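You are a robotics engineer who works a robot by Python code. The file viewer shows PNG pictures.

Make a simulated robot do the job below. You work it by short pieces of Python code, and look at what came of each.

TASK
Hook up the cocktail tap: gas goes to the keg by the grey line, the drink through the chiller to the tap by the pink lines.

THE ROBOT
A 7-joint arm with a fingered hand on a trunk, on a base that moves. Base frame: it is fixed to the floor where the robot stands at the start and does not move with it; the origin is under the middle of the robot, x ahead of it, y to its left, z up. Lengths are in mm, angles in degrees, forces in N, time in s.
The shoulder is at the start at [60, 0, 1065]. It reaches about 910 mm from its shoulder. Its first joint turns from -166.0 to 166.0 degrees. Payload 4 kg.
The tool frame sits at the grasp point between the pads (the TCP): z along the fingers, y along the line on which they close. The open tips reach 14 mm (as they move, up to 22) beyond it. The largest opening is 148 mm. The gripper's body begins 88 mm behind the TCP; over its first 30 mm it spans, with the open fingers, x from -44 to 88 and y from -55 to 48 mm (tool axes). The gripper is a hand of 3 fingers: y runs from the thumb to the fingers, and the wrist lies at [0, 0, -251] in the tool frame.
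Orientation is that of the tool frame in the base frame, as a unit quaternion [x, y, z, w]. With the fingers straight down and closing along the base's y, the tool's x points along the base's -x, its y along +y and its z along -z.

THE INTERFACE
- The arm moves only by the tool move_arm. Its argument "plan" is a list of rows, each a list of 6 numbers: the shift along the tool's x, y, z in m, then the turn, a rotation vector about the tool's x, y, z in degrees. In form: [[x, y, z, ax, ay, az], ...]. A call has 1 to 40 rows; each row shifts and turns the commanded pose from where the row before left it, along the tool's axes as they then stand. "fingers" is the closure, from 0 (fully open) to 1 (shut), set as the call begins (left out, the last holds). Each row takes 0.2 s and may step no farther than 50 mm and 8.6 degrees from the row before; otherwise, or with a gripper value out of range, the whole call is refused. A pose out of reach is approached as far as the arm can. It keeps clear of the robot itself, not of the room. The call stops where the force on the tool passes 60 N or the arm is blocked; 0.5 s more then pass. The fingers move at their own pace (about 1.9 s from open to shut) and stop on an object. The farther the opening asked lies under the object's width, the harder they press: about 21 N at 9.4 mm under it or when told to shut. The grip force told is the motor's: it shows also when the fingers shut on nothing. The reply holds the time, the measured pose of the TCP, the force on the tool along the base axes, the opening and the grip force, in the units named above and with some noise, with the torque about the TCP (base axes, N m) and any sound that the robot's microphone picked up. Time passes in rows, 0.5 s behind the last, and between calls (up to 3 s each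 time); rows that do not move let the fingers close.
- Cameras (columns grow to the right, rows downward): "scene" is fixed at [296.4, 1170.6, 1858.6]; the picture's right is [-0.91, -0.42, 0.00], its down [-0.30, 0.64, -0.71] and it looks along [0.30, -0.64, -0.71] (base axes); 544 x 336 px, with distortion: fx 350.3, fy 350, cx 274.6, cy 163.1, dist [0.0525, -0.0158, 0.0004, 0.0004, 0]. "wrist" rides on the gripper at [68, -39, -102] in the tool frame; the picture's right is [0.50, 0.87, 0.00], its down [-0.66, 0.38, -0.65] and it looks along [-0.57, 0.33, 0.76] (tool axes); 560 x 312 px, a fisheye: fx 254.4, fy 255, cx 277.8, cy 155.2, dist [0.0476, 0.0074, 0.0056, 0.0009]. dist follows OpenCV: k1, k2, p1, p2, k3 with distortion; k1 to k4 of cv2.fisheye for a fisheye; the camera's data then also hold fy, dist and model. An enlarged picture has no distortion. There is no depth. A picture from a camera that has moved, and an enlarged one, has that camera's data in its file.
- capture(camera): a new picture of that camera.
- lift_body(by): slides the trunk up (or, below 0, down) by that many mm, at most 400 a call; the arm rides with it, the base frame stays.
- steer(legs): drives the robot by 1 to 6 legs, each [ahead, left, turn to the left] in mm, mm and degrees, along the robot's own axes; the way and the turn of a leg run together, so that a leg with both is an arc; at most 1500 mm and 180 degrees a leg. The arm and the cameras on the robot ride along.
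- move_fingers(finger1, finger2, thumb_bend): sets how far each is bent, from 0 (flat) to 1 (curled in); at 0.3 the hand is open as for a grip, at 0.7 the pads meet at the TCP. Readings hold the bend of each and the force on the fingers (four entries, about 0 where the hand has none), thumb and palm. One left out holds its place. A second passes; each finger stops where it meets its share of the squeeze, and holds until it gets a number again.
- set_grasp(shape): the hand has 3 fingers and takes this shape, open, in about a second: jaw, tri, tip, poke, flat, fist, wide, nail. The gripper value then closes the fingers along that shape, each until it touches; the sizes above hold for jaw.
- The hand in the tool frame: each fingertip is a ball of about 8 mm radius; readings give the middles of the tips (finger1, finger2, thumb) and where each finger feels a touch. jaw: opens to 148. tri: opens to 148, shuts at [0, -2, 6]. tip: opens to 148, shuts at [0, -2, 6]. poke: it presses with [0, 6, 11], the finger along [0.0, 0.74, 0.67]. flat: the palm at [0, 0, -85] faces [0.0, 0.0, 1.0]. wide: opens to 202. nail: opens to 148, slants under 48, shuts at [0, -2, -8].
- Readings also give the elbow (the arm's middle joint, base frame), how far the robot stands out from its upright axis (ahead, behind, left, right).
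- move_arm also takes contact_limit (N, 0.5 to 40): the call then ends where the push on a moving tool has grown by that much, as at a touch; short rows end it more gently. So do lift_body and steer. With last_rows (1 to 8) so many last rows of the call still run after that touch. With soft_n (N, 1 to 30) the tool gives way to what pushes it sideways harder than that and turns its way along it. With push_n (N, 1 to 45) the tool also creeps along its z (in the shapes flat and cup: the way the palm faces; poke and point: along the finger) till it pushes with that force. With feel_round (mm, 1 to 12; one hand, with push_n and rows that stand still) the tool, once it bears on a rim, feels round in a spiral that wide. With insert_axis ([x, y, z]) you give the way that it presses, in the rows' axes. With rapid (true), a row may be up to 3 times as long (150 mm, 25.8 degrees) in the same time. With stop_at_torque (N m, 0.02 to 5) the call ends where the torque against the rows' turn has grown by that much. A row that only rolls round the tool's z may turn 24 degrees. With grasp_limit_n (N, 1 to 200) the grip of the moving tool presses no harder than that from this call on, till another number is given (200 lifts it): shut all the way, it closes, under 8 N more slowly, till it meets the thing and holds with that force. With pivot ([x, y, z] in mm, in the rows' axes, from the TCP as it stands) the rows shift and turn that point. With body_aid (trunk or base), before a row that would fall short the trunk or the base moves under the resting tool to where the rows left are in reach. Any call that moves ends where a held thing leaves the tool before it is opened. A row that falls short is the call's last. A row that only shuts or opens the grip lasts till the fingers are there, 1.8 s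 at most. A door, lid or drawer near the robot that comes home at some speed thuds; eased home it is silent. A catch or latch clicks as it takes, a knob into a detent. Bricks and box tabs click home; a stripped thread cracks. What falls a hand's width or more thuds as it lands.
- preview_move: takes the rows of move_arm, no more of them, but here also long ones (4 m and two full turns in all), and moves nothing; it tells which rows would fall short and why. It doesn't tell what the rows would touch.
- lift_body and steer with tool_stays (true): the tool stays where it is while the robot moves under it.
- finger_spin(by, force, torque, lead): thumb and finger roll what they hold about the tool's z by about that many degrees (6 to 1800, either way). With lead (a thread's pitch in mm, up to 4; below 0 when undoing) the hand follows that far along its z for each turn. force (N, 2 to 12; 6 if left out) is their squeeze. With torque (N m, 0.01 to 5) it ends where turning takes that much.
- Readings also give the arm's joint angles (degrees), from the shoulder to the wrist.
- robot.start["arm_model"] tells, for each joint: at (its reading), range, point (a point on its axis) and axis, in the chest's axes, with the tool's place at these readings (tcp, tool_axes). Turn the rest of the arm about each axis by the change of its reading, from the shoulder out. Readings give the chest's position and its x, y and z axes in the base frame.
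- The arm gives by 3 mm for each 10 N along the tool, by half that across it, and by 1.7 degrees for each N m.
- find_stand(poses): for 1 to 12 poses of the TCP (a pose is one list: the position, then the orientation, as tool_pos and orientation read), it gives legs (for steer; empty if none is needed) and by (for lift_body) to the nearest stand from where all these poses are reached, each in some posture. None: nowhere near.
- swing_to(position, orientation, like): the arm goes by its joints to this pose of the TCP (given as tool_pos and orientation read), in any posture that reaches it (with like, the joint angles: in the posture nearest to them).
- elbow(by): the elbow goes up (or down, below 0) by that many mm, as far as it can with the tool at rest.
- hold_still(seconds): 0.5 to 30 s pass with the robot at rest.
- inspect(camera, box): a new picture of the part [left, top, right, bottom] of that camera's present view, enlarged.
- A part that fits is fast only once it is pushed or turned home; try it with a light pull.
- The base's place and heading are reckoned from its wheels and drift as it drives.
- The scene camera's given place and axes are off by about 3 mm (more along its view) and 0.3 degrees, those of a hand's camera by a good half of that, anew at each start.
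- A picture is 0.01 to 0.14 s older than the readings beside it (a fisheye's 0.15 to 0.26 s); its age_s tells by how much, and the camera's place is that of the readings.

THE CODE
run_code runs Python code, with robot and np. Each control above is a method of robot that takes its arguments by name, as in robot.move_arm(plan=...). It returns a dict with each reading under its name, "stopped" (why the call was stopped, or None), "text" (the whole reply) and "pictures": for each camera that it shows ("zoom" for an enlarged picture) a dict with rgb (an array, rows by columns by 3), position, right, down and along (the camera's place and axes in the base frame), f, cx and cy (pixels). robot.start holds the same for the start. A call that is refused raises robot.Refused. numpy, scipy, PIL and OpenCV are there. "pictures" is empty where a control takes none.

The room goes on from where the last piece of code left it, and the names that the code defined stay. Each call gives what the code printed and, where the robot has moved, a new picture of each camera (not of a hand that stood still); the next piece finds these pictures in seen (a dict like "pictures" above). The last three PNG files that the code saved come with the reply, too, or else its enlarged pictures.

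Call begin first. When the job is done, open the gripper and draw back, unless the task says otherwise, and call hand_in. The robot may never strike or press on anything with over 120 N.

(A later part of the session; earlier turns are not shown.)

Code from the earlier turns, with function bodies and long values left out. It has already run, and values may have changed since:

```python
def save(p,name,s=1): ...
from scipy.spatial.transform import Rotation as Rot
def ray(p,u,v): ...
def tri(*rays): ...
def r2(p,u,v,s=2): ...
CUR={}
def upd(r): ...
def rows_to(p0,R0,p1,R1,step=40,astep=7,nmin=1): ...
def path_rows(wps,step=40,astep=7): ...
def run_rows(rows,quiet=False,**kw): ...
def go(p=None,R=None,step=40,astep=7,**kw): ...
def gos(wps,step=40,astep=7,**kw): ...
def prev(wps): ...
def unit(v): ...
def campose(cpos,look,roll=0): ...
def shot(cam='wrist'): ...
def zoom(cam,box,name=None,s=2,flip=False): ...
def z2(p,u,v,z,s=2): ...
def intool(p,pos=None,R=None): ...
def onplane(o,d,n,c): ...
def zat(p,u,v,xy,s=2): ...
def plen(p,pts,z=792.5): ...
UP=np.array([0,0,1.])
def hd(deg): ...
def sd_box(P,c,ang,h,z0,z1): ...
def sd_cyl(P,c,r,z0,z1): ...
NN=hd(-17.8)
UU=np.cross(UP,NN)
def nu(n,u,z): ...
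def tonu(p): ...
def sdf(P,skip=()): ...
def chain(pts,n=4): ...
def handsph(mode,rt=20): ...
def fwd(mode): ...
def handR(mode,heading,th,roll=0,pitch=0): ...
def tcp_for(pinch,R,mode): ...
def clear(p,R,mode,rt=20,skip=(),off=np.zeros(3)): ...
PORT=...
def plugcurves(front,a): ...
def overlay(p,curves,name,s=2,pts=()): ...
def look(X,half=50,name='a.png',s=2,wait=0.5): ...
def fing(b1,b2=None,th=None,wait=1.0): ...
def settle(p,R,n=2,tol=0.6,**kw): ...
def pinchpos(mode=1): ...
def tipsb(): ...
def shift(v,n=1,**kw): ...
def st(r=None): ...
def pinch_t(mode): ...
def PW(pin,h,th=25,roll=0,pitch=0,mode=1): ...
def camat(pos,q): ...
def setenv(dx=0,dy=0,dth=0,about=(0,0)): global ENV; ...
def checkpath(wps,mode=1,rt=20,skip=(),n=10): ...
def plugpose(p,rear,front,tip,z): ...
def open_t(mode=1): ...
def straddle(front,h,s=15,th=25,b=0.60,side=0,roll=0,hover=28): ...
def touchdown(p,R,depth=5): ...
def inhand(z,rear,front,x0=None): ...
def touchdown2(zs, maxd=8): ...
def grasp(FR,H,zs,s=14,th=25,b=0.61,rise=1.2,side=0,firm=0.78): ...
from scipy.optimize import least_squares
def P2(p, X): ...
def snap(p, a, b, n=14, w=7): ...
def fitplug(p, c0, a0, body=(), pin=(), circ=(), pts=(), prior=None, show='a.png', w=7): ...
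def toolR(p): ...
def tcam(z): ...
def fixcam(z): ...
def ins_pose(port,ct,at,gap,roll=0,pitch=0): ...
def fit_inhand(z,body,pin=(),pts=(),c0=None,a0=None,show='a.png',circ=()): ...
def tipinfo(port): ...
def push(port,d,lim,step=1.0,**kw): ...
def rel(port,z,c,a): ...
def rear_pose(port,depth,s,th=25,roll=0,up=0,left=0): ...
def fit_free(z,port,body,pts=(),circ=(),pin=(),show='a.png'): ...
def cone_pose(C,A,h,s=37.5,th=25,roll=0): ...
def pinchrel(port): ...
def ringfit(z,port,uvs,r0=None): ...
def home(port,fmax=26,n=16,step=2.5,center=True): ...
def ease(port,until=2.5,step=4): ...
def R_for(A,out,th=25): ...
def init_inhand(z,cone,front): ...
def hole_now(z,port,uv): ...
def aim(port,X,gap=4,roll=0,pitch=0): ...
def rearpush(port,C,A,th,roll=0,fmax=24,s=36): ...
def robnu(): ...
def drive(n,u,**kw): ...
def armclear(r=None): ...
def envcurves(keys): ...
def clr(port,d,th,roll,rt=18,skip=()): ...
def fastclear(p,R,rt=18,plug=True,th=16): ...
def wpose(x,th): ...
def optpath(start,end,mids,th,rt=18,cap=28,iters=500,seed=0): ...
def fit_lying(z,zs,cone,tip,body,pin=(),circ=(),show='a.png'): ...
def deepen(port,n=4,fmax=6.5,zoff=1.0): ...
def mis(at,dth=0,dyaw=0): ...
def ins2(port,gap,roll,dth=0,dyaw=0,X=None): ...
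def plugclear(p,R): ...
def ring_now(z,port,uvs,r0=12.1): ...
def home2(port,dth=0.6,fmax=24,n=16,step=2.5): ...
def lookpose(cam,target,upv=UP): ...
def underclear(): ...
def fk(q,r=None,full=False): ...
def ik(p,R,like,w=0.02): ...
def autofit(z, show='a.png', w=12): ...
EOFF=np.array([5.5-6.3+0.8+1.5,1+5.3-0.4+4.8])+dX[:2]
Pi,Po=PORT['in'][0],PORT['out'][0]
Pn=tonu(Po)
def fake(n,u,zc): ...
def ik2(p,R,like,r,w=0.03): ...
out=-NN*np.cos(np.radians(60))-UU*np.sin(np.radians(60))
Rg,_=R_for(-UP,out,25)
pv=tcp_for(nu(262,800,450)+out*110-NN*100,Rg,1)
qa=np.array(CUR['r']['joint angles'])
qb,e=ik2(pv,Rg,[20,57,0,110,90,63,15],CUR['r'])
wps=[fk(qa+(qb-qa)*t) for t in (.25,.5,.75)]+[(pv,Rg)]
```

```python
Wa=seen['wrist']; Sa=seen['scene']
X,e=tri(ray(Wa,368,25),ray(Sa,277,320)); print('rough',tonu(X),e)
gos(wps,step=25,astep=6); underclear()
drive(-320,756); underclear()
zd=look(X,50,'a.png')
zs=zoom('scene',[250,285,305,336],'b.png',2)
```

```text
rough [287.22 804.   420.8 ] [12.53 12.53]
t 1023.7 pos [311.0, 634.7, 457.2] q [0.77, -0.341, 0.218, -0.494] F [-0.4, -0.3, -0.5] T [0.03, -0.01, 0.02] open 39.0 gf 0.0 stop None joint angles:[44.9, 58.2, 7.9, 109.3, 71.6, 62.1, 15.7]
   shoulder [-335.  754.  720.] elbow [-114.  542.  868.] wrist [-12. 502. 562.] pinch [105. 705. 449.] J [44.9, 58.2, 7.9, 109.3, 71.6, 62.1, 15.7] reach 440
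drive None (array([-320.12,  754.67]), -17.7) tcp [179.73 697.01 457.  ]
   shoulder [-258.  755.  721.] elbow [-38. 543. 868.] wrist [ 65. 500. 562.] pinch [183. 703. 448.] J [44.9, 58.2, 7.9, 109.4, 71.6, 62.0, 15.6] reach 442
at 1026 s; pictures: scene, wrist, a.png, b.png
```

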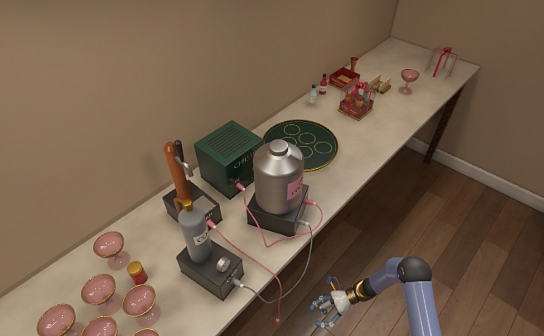

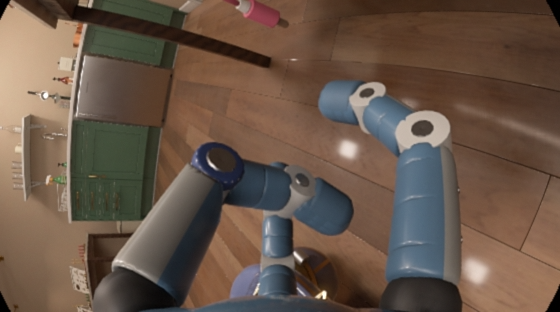

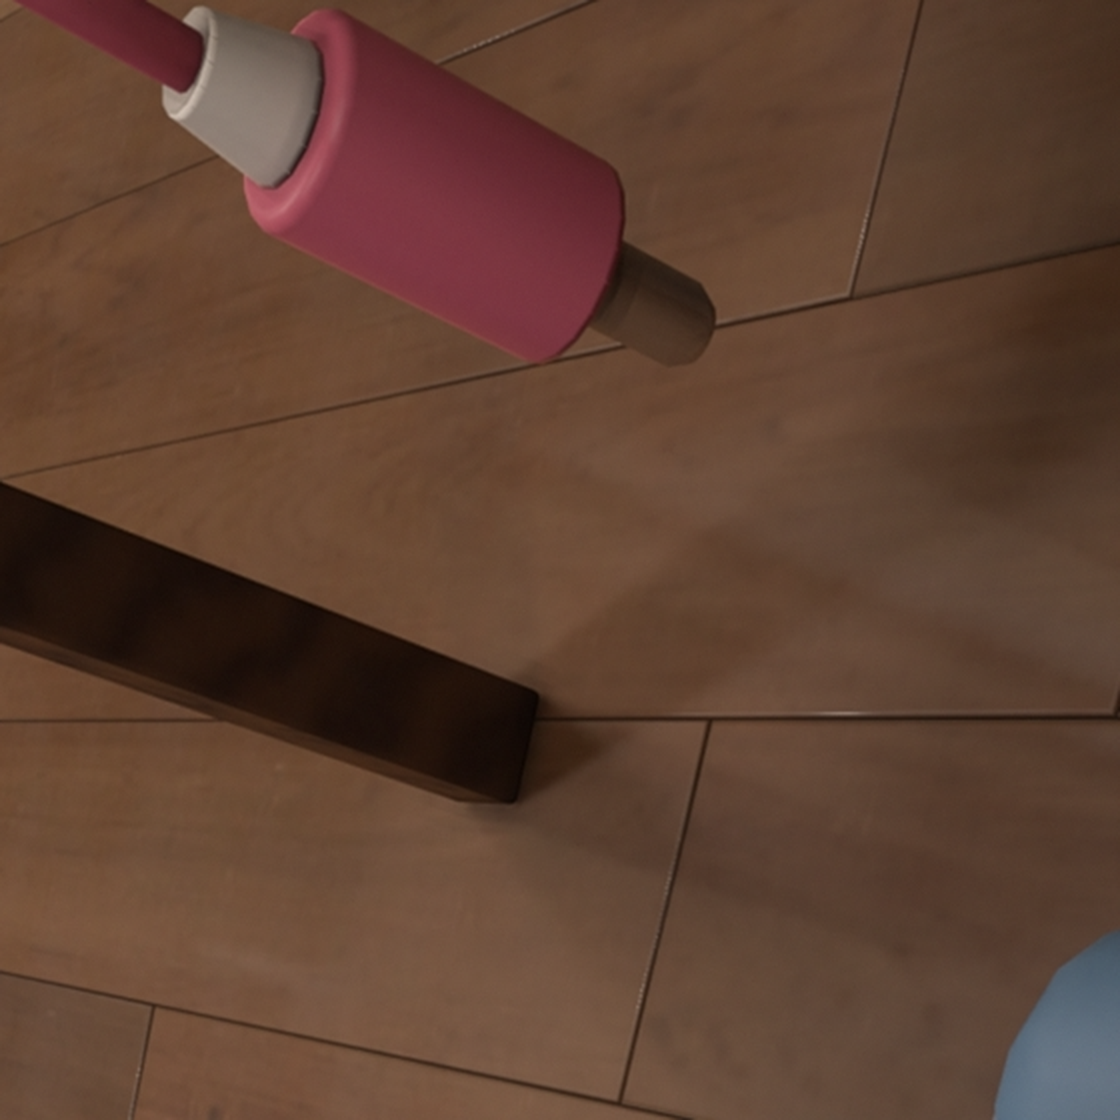

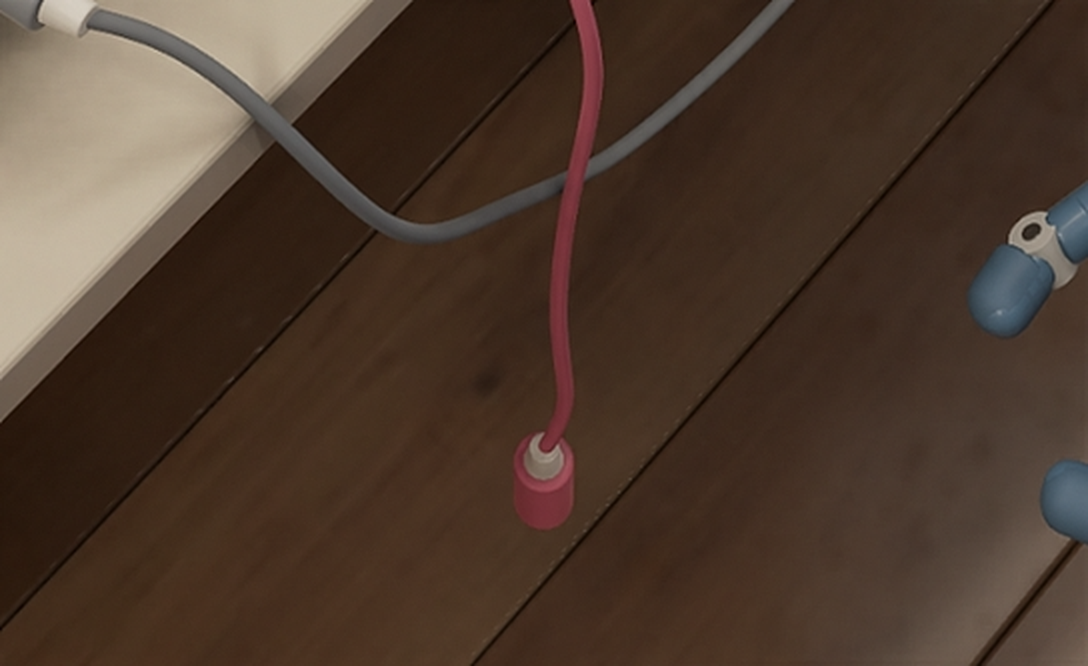

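```python
t=fixcam(zd); o,d=r2(t,570,262); c0=o+d*190
C,A=fitplug(t,c0,-UP,body=[((360,20),(595,157)),((285,243),(515,357))],pin=[((635,247),(690,277)),((600,332),(650,355))],pts=[(-40,(191,62))],circ=[(0,9,[(624,195),(615,270),(575,338)])],prior=lambda c,a:[a[0]/0.15,a[1]/0.15],show='b.png')
print(tonu(C),tonu(A)*100)
Rg,uo=R_for(A,out,25); pg=C-A*16-Rg.apply([0,7.0,7.5])
pv=pg+uo*35; prev([(pv,Rg)])
if np.linalg.norm(tonu(C)-[285,805,430])<60:
    go(pv,Rg,step=12,astep=4); settle(pv,Rg,n=1); underclear()
    zd=look(C-A*12,55,'a.png')
```

```text
fit rms 0.42 front [508.34 689.23 410.4 ] axis [  3.46   3.73 -99.87]
[273.31 811.63 410.4 ] [  2.15   4.61 -99.87]
every row is in reach
fingertips at the last pose, as now bent (base frame): [[497.0, 642.0, 417.0], [459.0, 683.0, 417.0], [444.0, 632.0, 423.0]]
t 1028.2 pos [478.8, 663.7, 433.9] q [0.758, -0.337, 0.226, -0.511] F [0.2, -0.1, 0.2] T [0.0, 0.01, -0.01] open 38.9 gf 0.0 stop None joint angles:[36.6, 66.1, 14.8, 101.2, 80.0, 55.8, 16.7]
   shoulder [-259.  755.  721.] elbow [  6. 568. 826.] wrist [137. 575. 529.] pinch [256. 782. 426.] J [36.7, 66.1, 14.7, 101.1, 79.8, 55.9, 16.7] reach 475
at 1030 s; pictures: scene, wrist, b.png, a.png
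```

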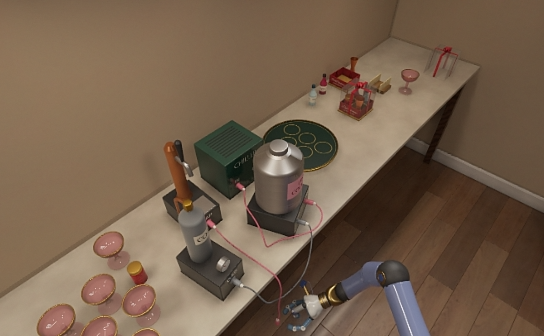

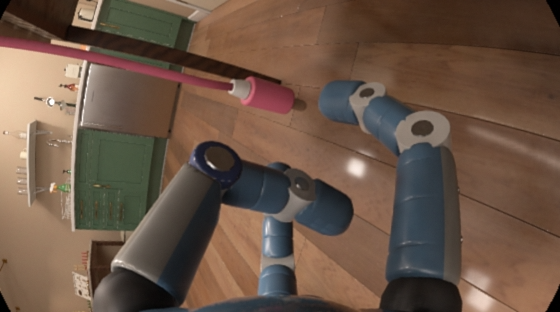

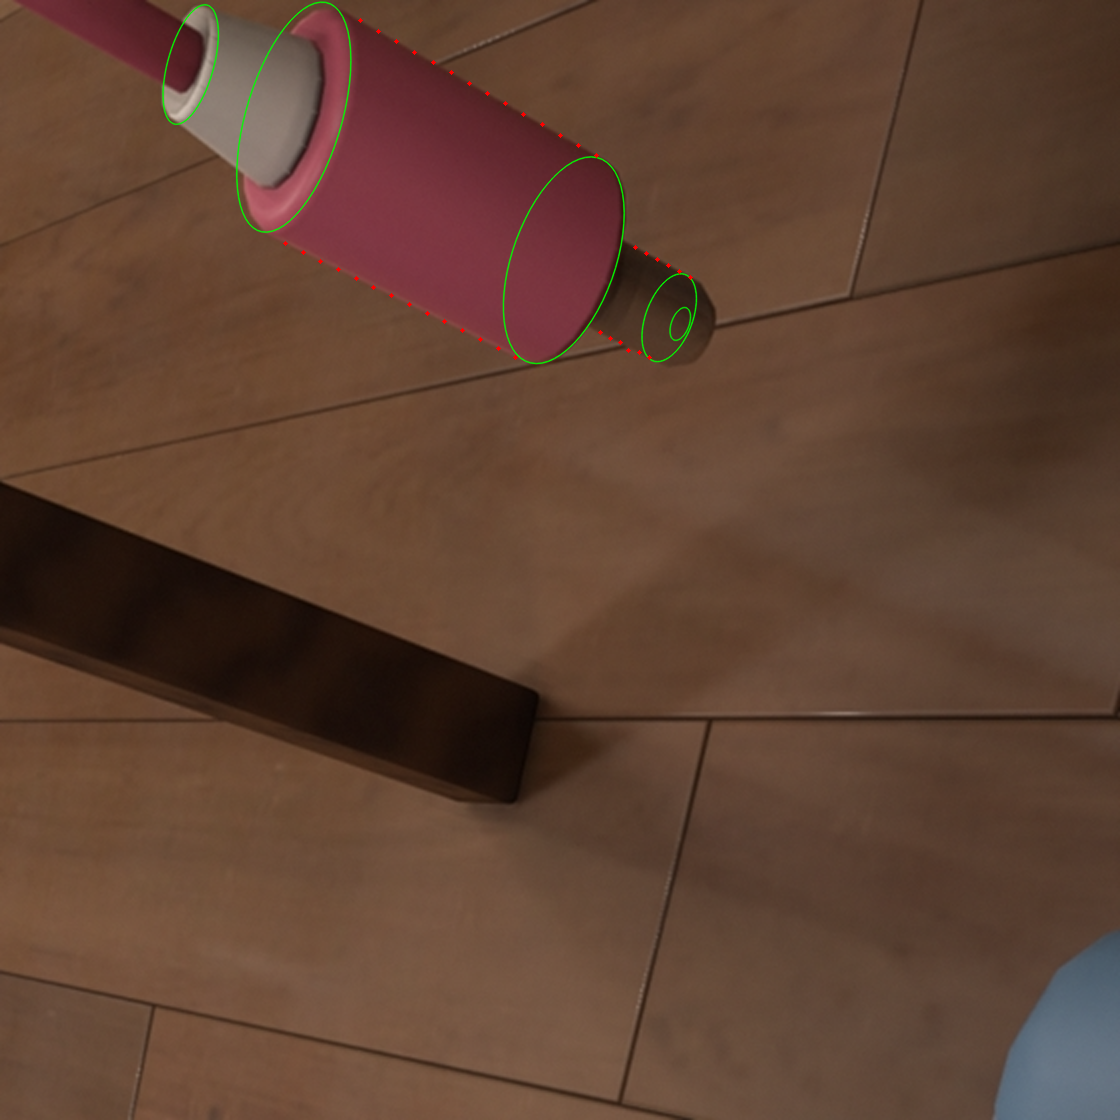

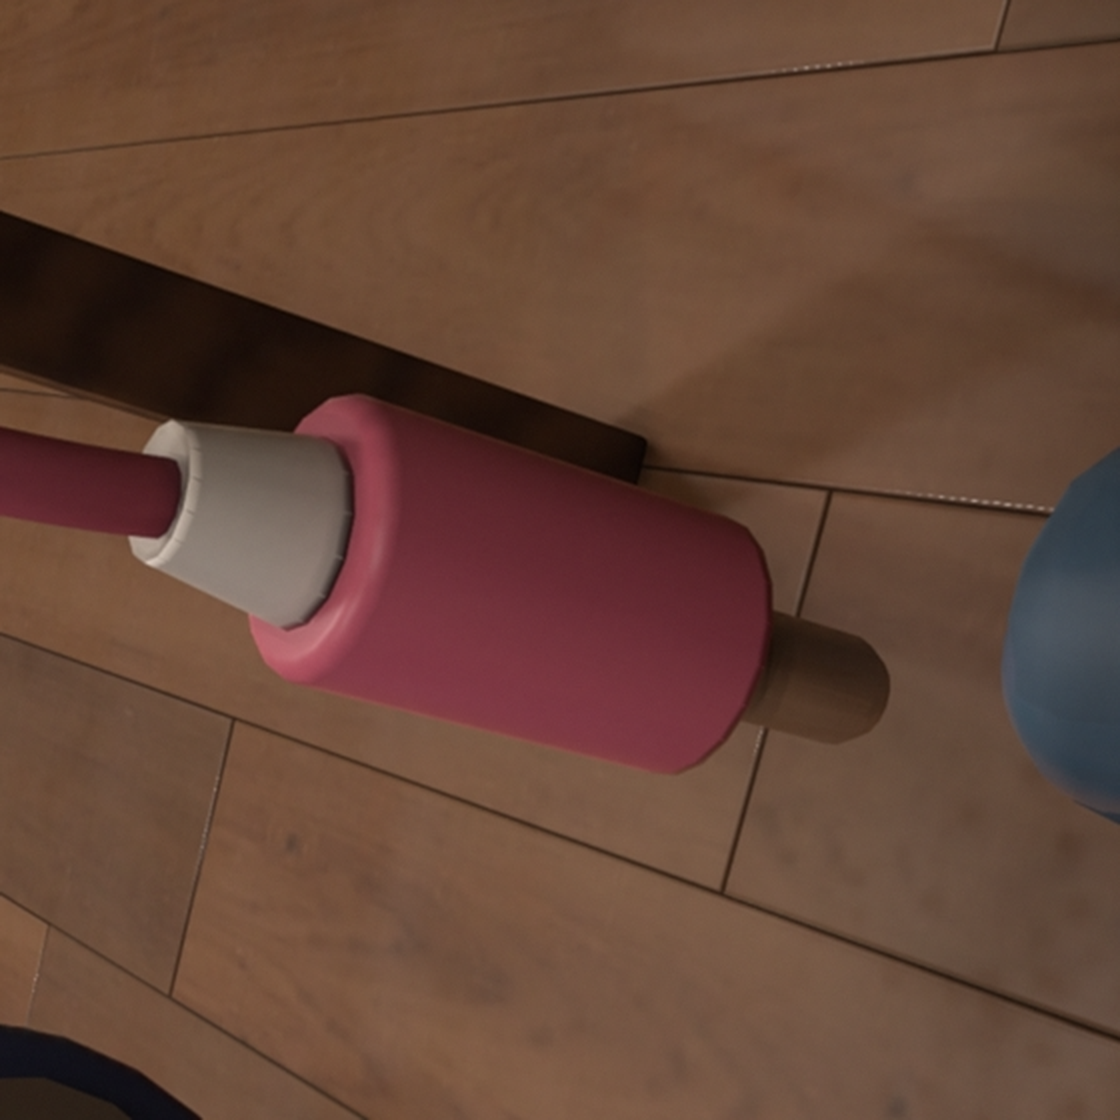

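```python
t=fixcam(zd)
C,A=fitplug(t,C,A,body=[((390,403),(725,518)),((320,686),(645,770))],pin=[((785,613),(840,630)),((760,724),(815,740))],pts=[(-40,(165,493))],circ=[(0,9,[(762,550),(772,615),(750,700),(715,750)])],prior=lambda c,a:[a[0]/0.15,a[1]/0.15],show='b.png')
print(tonu(C),tonu(A)*100)
Rg,uo=R_for(A,out,25); pg=C-A*16-Rg.apply([0,8.5,6.0])
fing(0.60,wait=0.5)
go(pg+uo*15,Rg,step=6,astep=3,quiet=True); settle(pg+uo*15,Rg,n=1)
go(pg,Rg,step=5,astep=3,quiet=True); settle(pg,Rg,n=2)
robot.move_fingers(finger1=0.63,finger2=0.63); robot.move_fingers(finger1=0.71,finger2=0.71); st()
robot.move_fingers(finger1=0.78,finger2=0.78); st()
z=look(pinchpos(),55,'a.png')
```

```text
fit rms 0.47 front [506.86 691.08 410.61] axis [  0.63   1.83 -99.98]
[271.33 812.94 410.61] [  0.04   1.94 -99.98]
bend [0.6, 0.6, 1.0] tips [[22.4, 12.5, 5.7], [-22.8, 13.6, 5.4], [-0.1, 27.9, -38.9]] ff [0.1, 0.1, 0.1, 0.1, 0.0, 0.1] F [-0.21, 0.03, 0.16]
pos [505.4, 688.7, 435.7] bend [0.65, 0.64, 1.0] tips [[15.1, 6.5, 8.6], [-14.8, 5.6, 8.6], [-0.1, 27.9, -38.9]] ff [5.5, 5.6, 0.1, 0.1, 0.0, 0.0] touch [[9.0, 6.0, 8.9], [-9.0, 6.2, 9.5], None] F [-0.32, -0.06, -0.11] T [0.01, -0.01, 0.01]
pos [505.4, 688.7, 435.7] bend [0.66, 0.65, 1.0] tips [[14.6, 3.1, 9.0], [-15.5, 3.7, 9.5], [-0.1, 27.9, -38.9]] ff [7.3, 7.1, 0.0, 0.0, 0.0, 0.1] touch [[8.9, 4.3, 7.8], [-9.4, 4.3, 9.2], None] F [-0.07, 0.15, -0.1] T [-0.05, -0.02, 0.02]
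at 1041 s; pictures: scene, wrist, b.png, a.png
```

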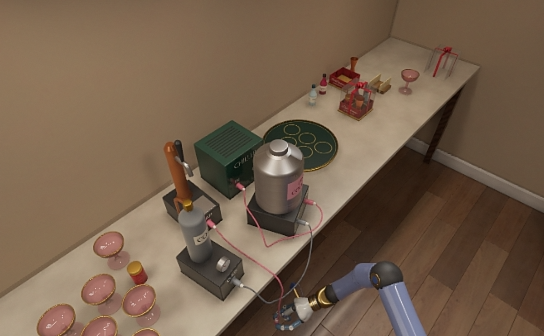

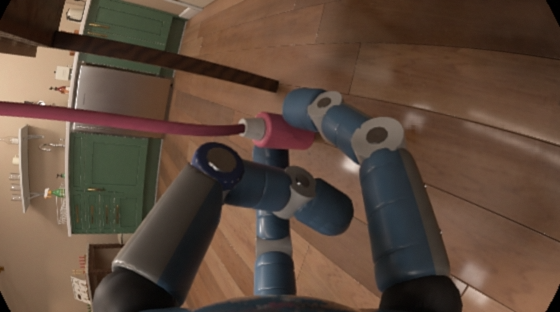

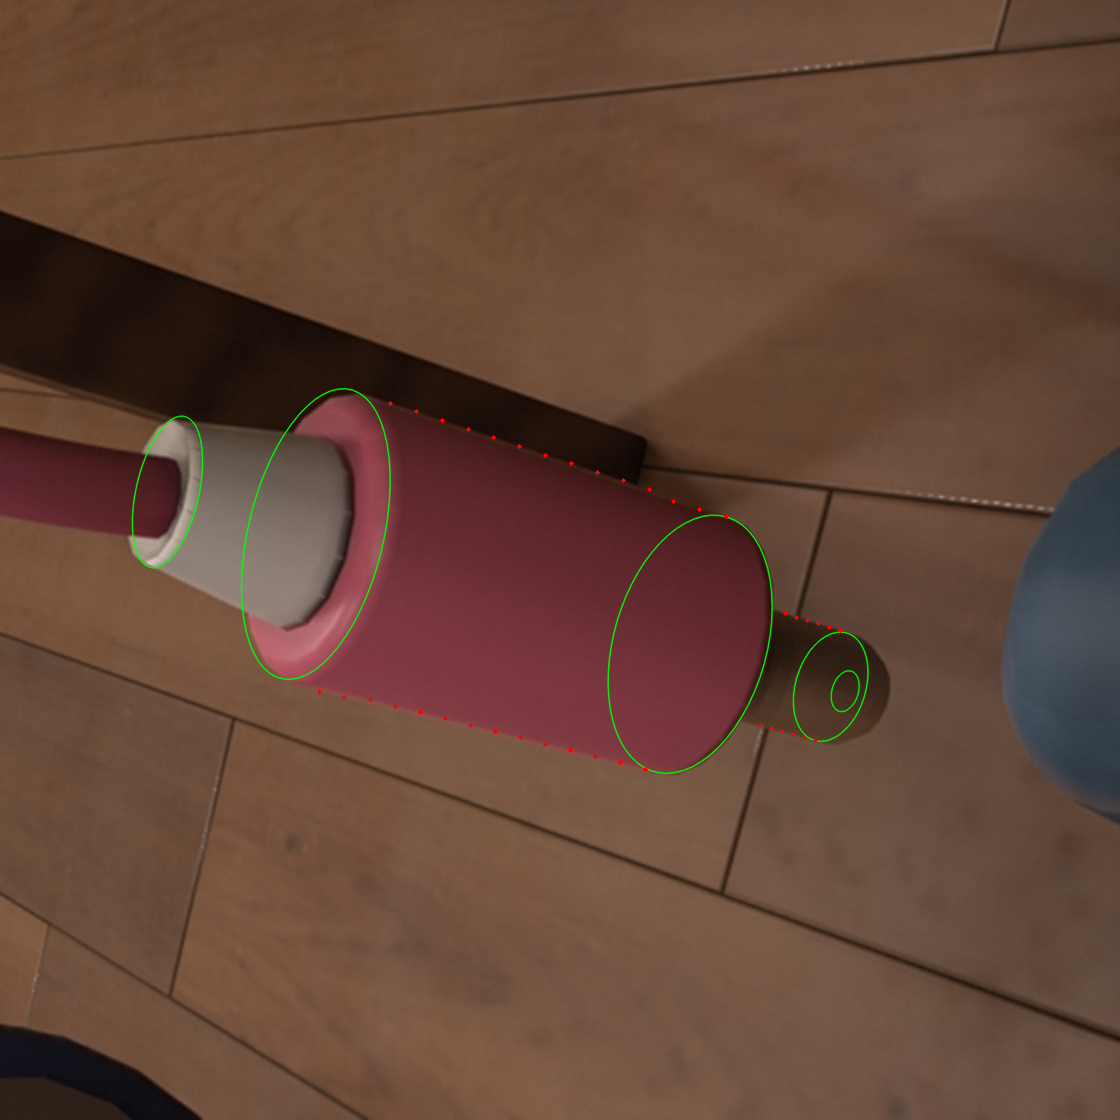

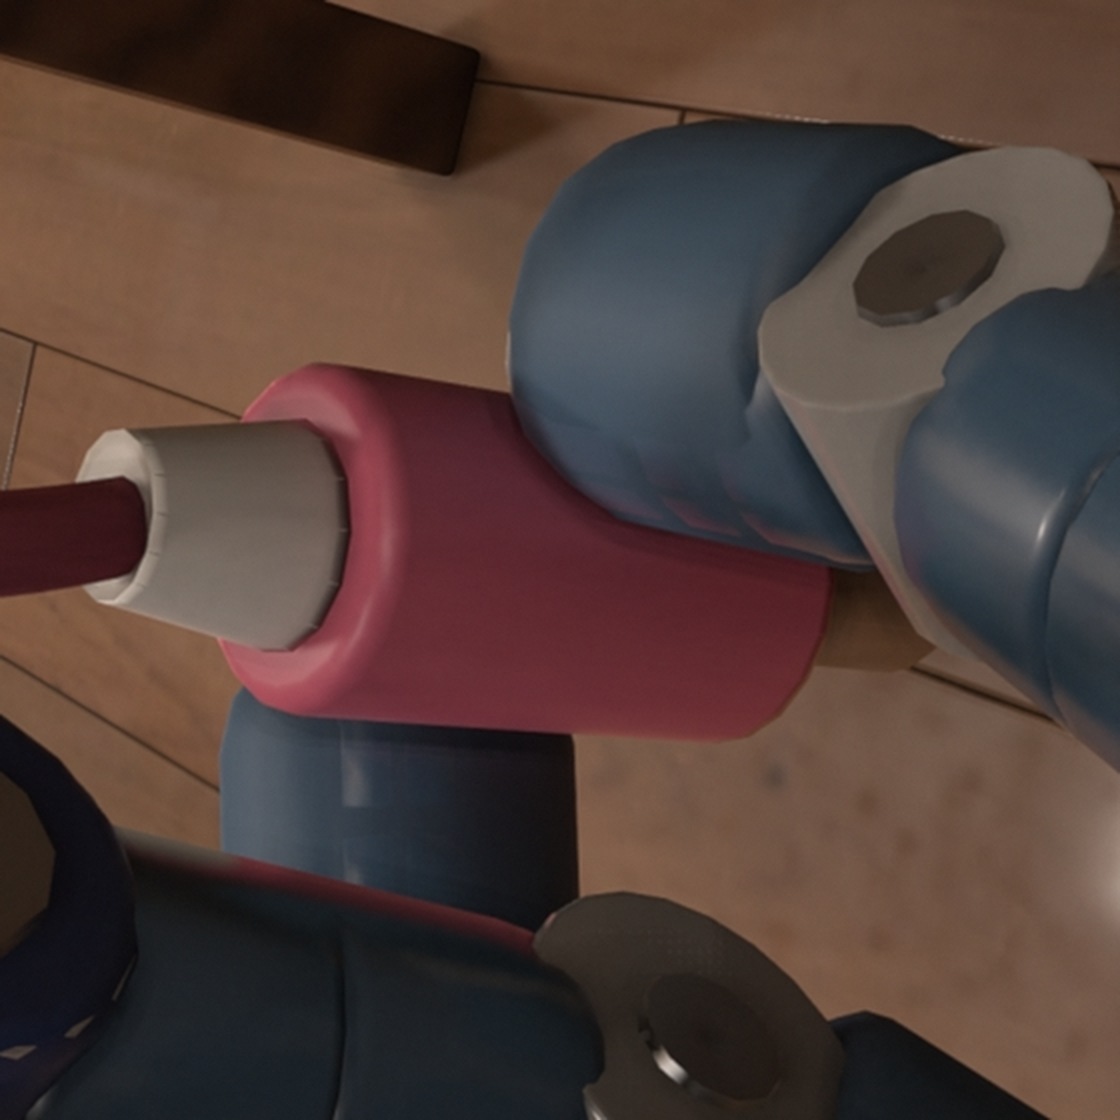

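```python
c0,a0=init_inhand(z,(120,516),(745,605))
ct,at=fit_inhand(z,body=[((320,717),(700,740)),((365,369),(495,391))],pts=[(-40,(120,516))],circ=[(0,9,[(830,585),(818,650),(780,715)])],c0=c0,a0=a0,show=None)
R0=CUR['R']
r=gos([(tcp_for(nu(215,815,490),R0,1),R0),(tcp_for(nu(160,815,560),R0,1),R0)],step=20,quiet=True); print(r['stopped'],r['finger forces'][:2]); underclear()
r=upd(robot.lift_body(by=370)); print(r['stopped'],r['finger forces'][:2]); underclear()
S=robot.capture(camera='scene')['pictures']['scene']; zs=zoom('scene',[190,146,380,336],'b.png',2)
W=robot.capture(camera='wrist')['pictures']['wrist']; save(W,'w.png',2)
```

```text
fit rms 0.27 front [-0.3 17.5 14.1] axis [ 2.02 89.42 44.73]
yaw 1.2 theta 26.6 axis - tips [-0.15  0.88 -1.76] s 14.8 tips yaw 1.4
None [7.1, 7.1]
   shoulder [-259.  755.  721.] elbow [-82. 615. 972.] wrist [ 43. 610. 674.] pinch [160. 814. 562.] J [42.0, 36.0, 18.4, 131.5, 83.5, 55.2, 16.8] reach 338
None [7.1, 7.3]
   shoulder [-259.  755. 1089.] elbow [ -83.  615. 1343.] wrist [  44.  612. 1040.] pinch [160. 816. 928.] J [41.7, 35.9, 18.1, 131.4, 83.4, 55.5, 17.0] reach 339
at 1049 s; pictures: scene, wrist, b.png, w.png
```

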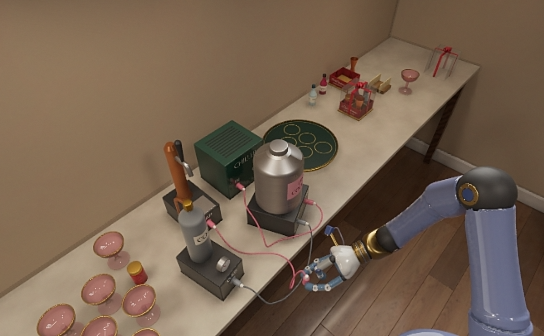

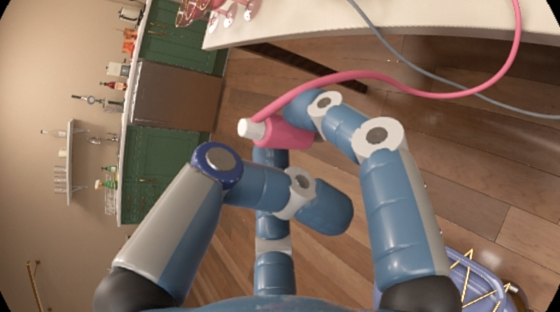

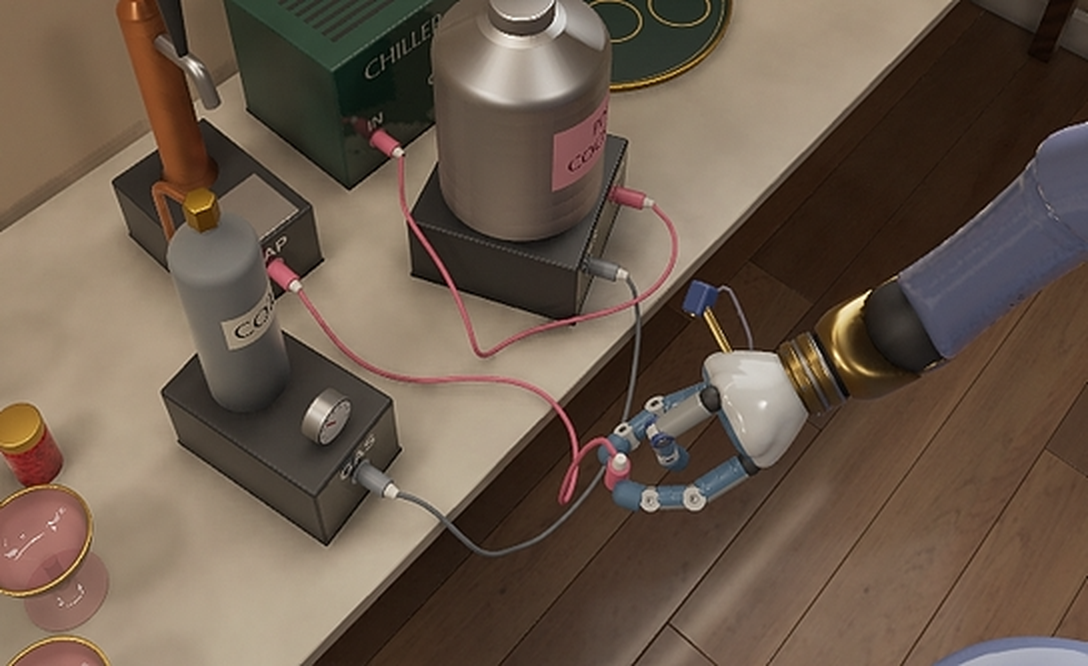

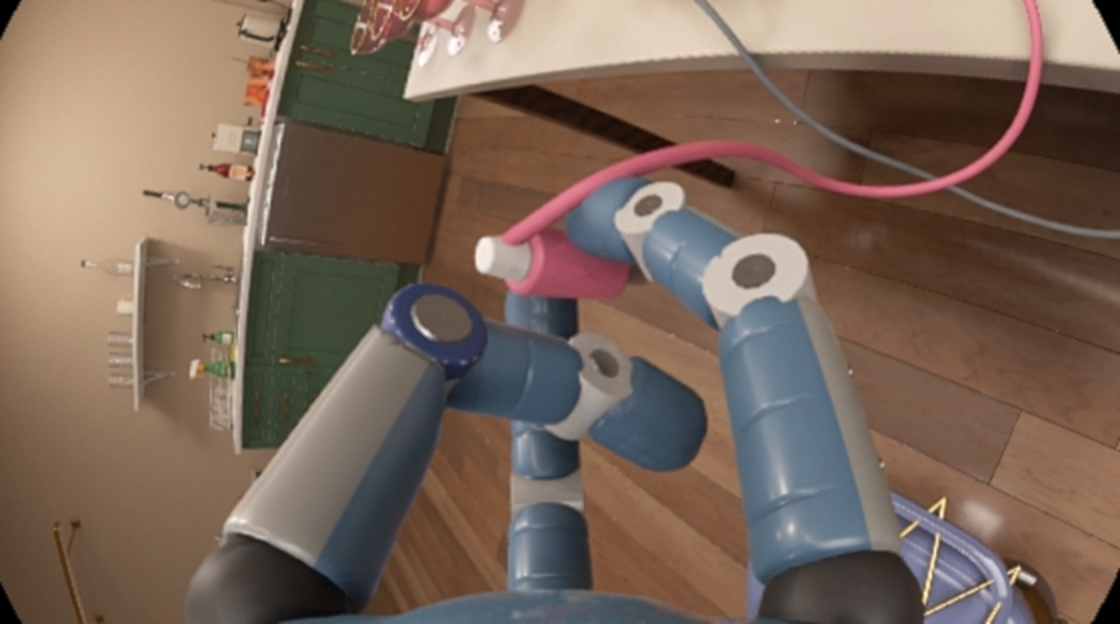

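```python
qa=np.array(CUR['r']['joint angles']); pe,Re=PW(nu(220,795,1030),-17,26,0)
qb,e=ik2(pe,Re,[0,10,0,115,0,35,0],CUR['r']); print(qb.round(),e)
Ra=CUR['R']; pa=pinchpos(); pb=nu(220,795,1030); rv=(Ra.inv()*Re).as_rotvec()
wps=[]
for t in (.25,.5,.75,1):
    Rt=Ra*Rot.from_rotvec(rv*t); wps.append((tcp_for(pa+(pb-pa)*t,Rt,1),Rt)); q,_=ik2(*wps[-1],qa+(qb-qa)*t,CUR['r']); print(q.round(),Rt.inv().apply(-UP).round(2))
checkpath(wps,rt=18); prev(wps)
r=gos(wps,step=25,astep=5); print(r['finger forces'][:2]); armclear()
W=robot.capture(camera='wrist')['pictures']['wrist']; save(W,'w.png',2); zs=zoom('scene',[190,146,380,336],'b.png',2)
```

```text
[ -6.   7.   0. 118.  -5.  29.   9.] 0.011188620761057736
[ 25.  26.   6. 122.  65.  55.  16.] [-0.33  0.7   0.64]
[ 15.  19.   4. 115.  44.  49.  13.] [-0.46  0.3   0.83]
[  4.  13.   2. 114.  22.  40.   9.] [-0.34 -0.13  0.93]
[ -6.   7.   0. 118.  -5.  29.   9.] [-0.   -0.44  0.9 ]
clearance [(170.5, 'table', 'f1'), (187.7, 'keg', 'palm'), (187.7, 'keg', 'palm'), (183.3, 'keg', 'f2')]
every row is in reach
fingertips at the last pose, as now bent (base frame): [[454.0, 703.0, 1033.0], [447.0, 675.0, 1032.0], [452.0, 689.0, 1085.0]]
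t 1054.6 pos [444.0, 690.6, 1037.2] q [0.785, 0.577, 0.134, 0.18] F [-1.6, -0.2, 0.5] T [0.01, -0.01, 0.01] open 39.6 gf 6.9 stop None joint angles:[7.1, 7.1, 14.0, 118.1, -8.5, 29.5, 12.3]
[7.2, 7.2]
   arm clear 323 keg elbow [-183.47  754.95 1421.2 ] wrist [ 101.84  791.77 1262.91] J [7.1, 7.1, 14.0, 118.1, -8.5, 29.5, 12.3]
at 1055 s; pictures: scene, wrist, w.png, b.png
```

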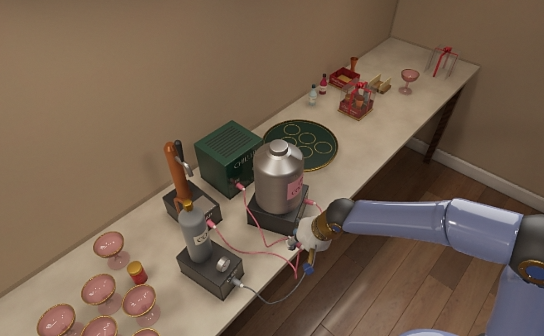

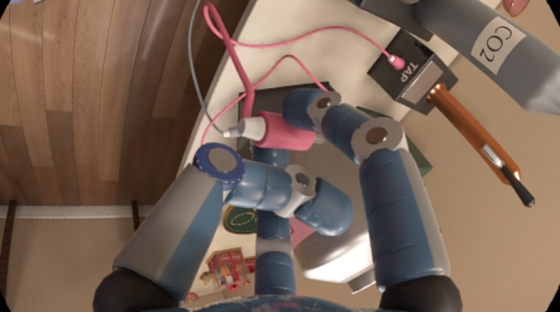

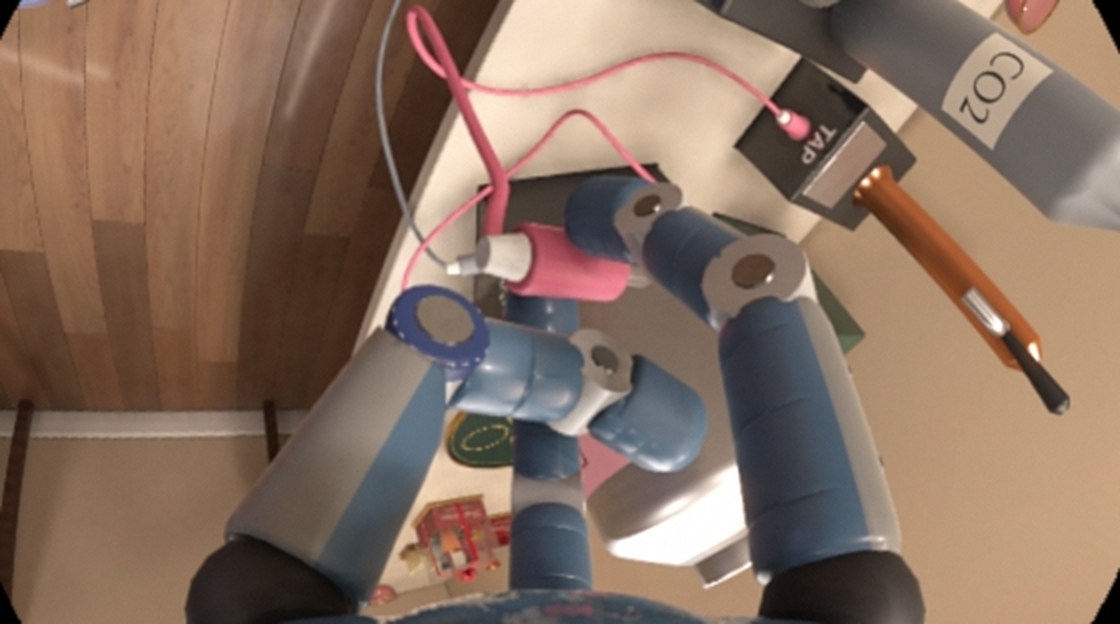

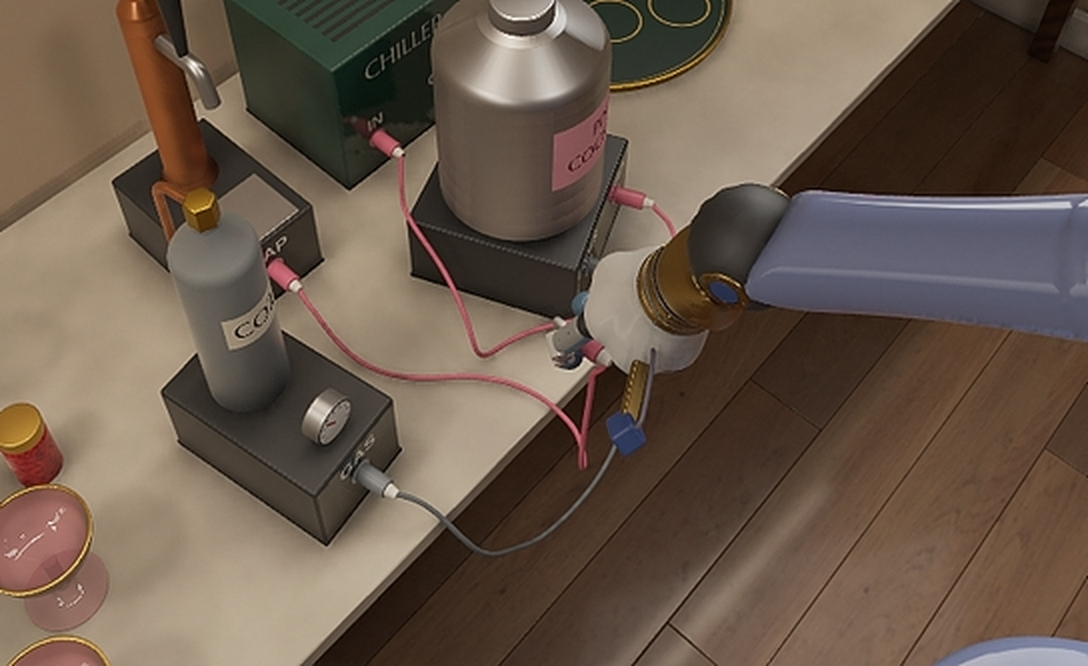

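```python
print([clear(CUR['p']+nu(230*t,3*t,0),CUR['R'],1,18) for t in (.6,.8,1)])
r=drive(-90,758); print(r['finger forces'][:2],r['force'],tonu(pinchpos())); armclear()
W=robot.capture(camera='wrist')['pictures']['wrist']; overlay(W,envcurves(['kegbase','chiller','gasbase','tapbase']),'w.png',2,pts=[PORT['tap'][0],PORT['in'][0]])
zs=zoom('scene',[190,146,380,336],'b.png',2)
```

```text
[(78.9, 'keg', 'f2'), (57.6, 'keg', 'f2'), (48.4, 'keg', 'f2')]
drive None (array([-88.32, 759.88]), -17.6) tcp [ 441.5   797.65 1038.2 ]
[7.1, 7.3] [-0.6, -0.7, -0.1] [ 450.15  797.72 1031.84]
   arm clear 190 co2top elbow [  48.8   756.74 1418.  ] wrist [ 331.73  796.31 1263.92] J [7.1, 7.1, 14.0, 118.0, -8.5, 29.6, 12.4]
at 1057 s; pictures: scene, wrist, w.png, b.png
```

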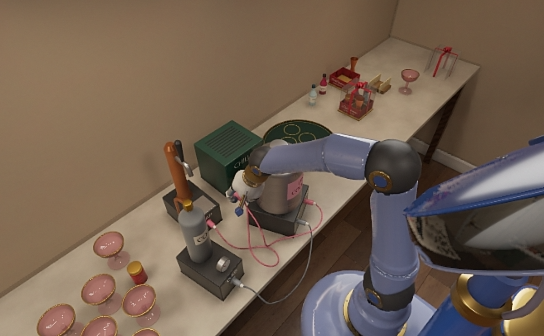

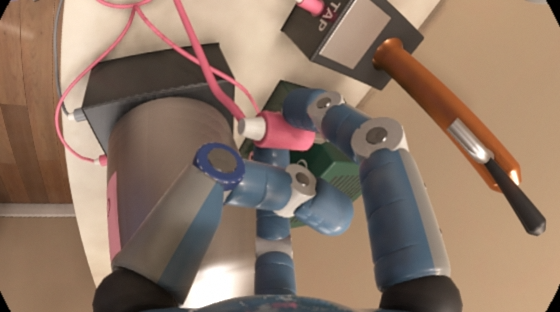

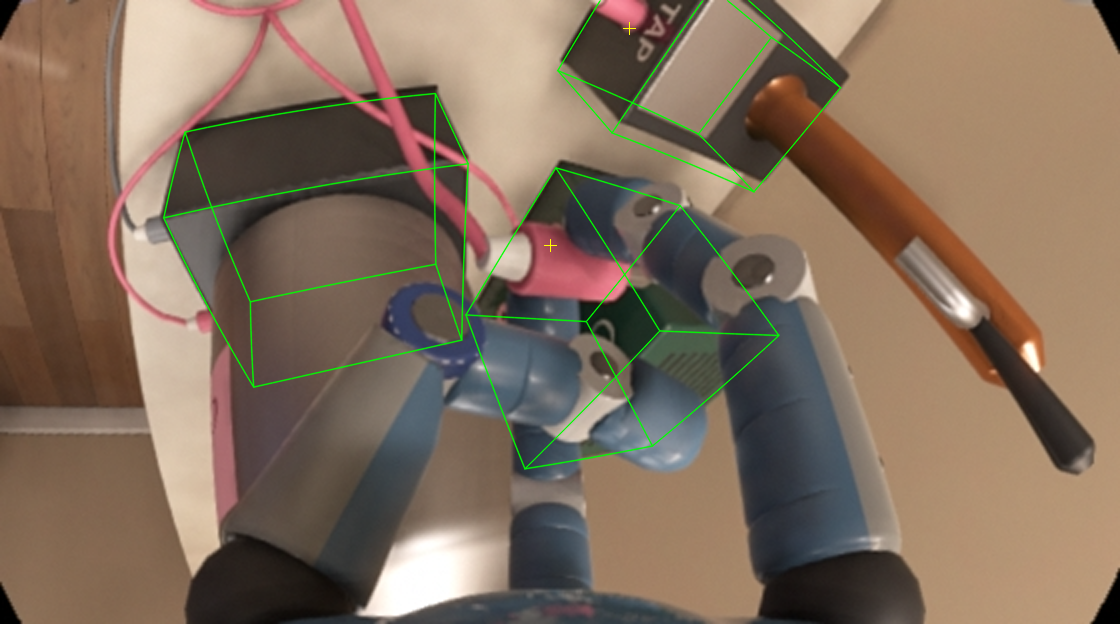

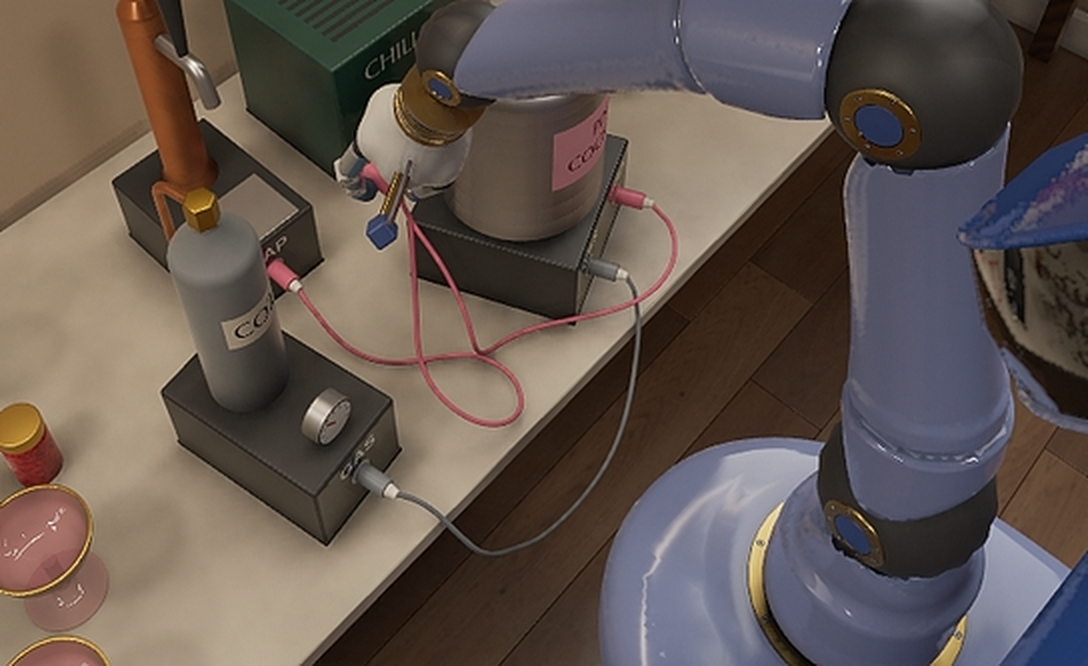

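```python
ds=[z2(W,*o_,780)-z2(W,*m_,780) for o_,m_ in [((437,87),(435,94)),((560,161),(556,168)),((558,66),(558,70))]]; print([tonu(d_).round(1) for d_ in ds])
def reg(dX):
    global EOFF
    EOFF=EOFF+dX[:2]; setenv(*EOFF)
    for k in ('in','out','tap'): PORT[k]=(PORT[k][0]+[dX[0],dX[1],0],PORT[k][1])
reg(np.mean(ds,0)*0.85)
wps=[PW(nu(545,765,1050),-22,24,0),PW(nu(610,730,1052),-20,22,0),PW(nu(645,690,1052),-17,22,0)]
c_=checkpath(wps,rt=18); prev(wps)
if min(c[0] for c in c_)>25:
    for w in wps:
        r=go(*w,step=15,astep=4,quiet=True); print(r['stopped'],r['finger forces'][:2],r['force']); armclear()
        if r['stopped']: break
W=robot.capture(camera='wrist')['pictures']['wrist']; overlay(W,envcurves(['kegbase','chiller','tapbase']),'w.png',2,pts=[PORT['out'][0],PORT['in'][0]])
zs=zoom('scene',[170,110,340,280],'b.png',2)
```

```text
[array([-0.9,  5.6,  0. ]), array([-0.5,  7.8,  0. ]), array([-1.9,  2.9,  0. ])]
clearance [(39.5, 'keg', 'f2'), (46.6, 'spout', 'f1'), (58.9, 'spout', 'f1')]
every row is in reach
fingertips at the last pose, as now bent (base frame): [[827.0, 473.0, 1052.0], [820.0, 445.0, 1052.0], [829.0, 458.0, 1104.0]]
None [7.3, 7.2] [0.0, 0.1, 0.1]
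   arm clear 161 kegcap elbow [ 127.13  747.97 1390.1 ] wrist [ 434.3   772.6  1285.84] J [7.0, 21.4, 11.2, 94.1, -10.4, 41.5, 13.0]
None [7.2, 7.3] [-0.6, 0.1, -0.4]
   arm clear 149 kegcap elbow [ 185.99  730.84 1344.4 ] wrist [ 507.26  734.71 1291.88] J [9.8, 34.2, 11.8, 72.9, -8.9, 52.0, 5.2]
None [7.3, 7.1] [0.3, -0.8, 0.0]
   arm clear 128 kegcap elbow [ 220.09  709.02 1311.7 ] wrist [ 544.82  688.69 1290.13] J [13.6, 42.6, 13.3, 58.7, -7.7, 57.7, -3.6]
at 1062 s; pictures: scene, wrist, w.png, b.png
```

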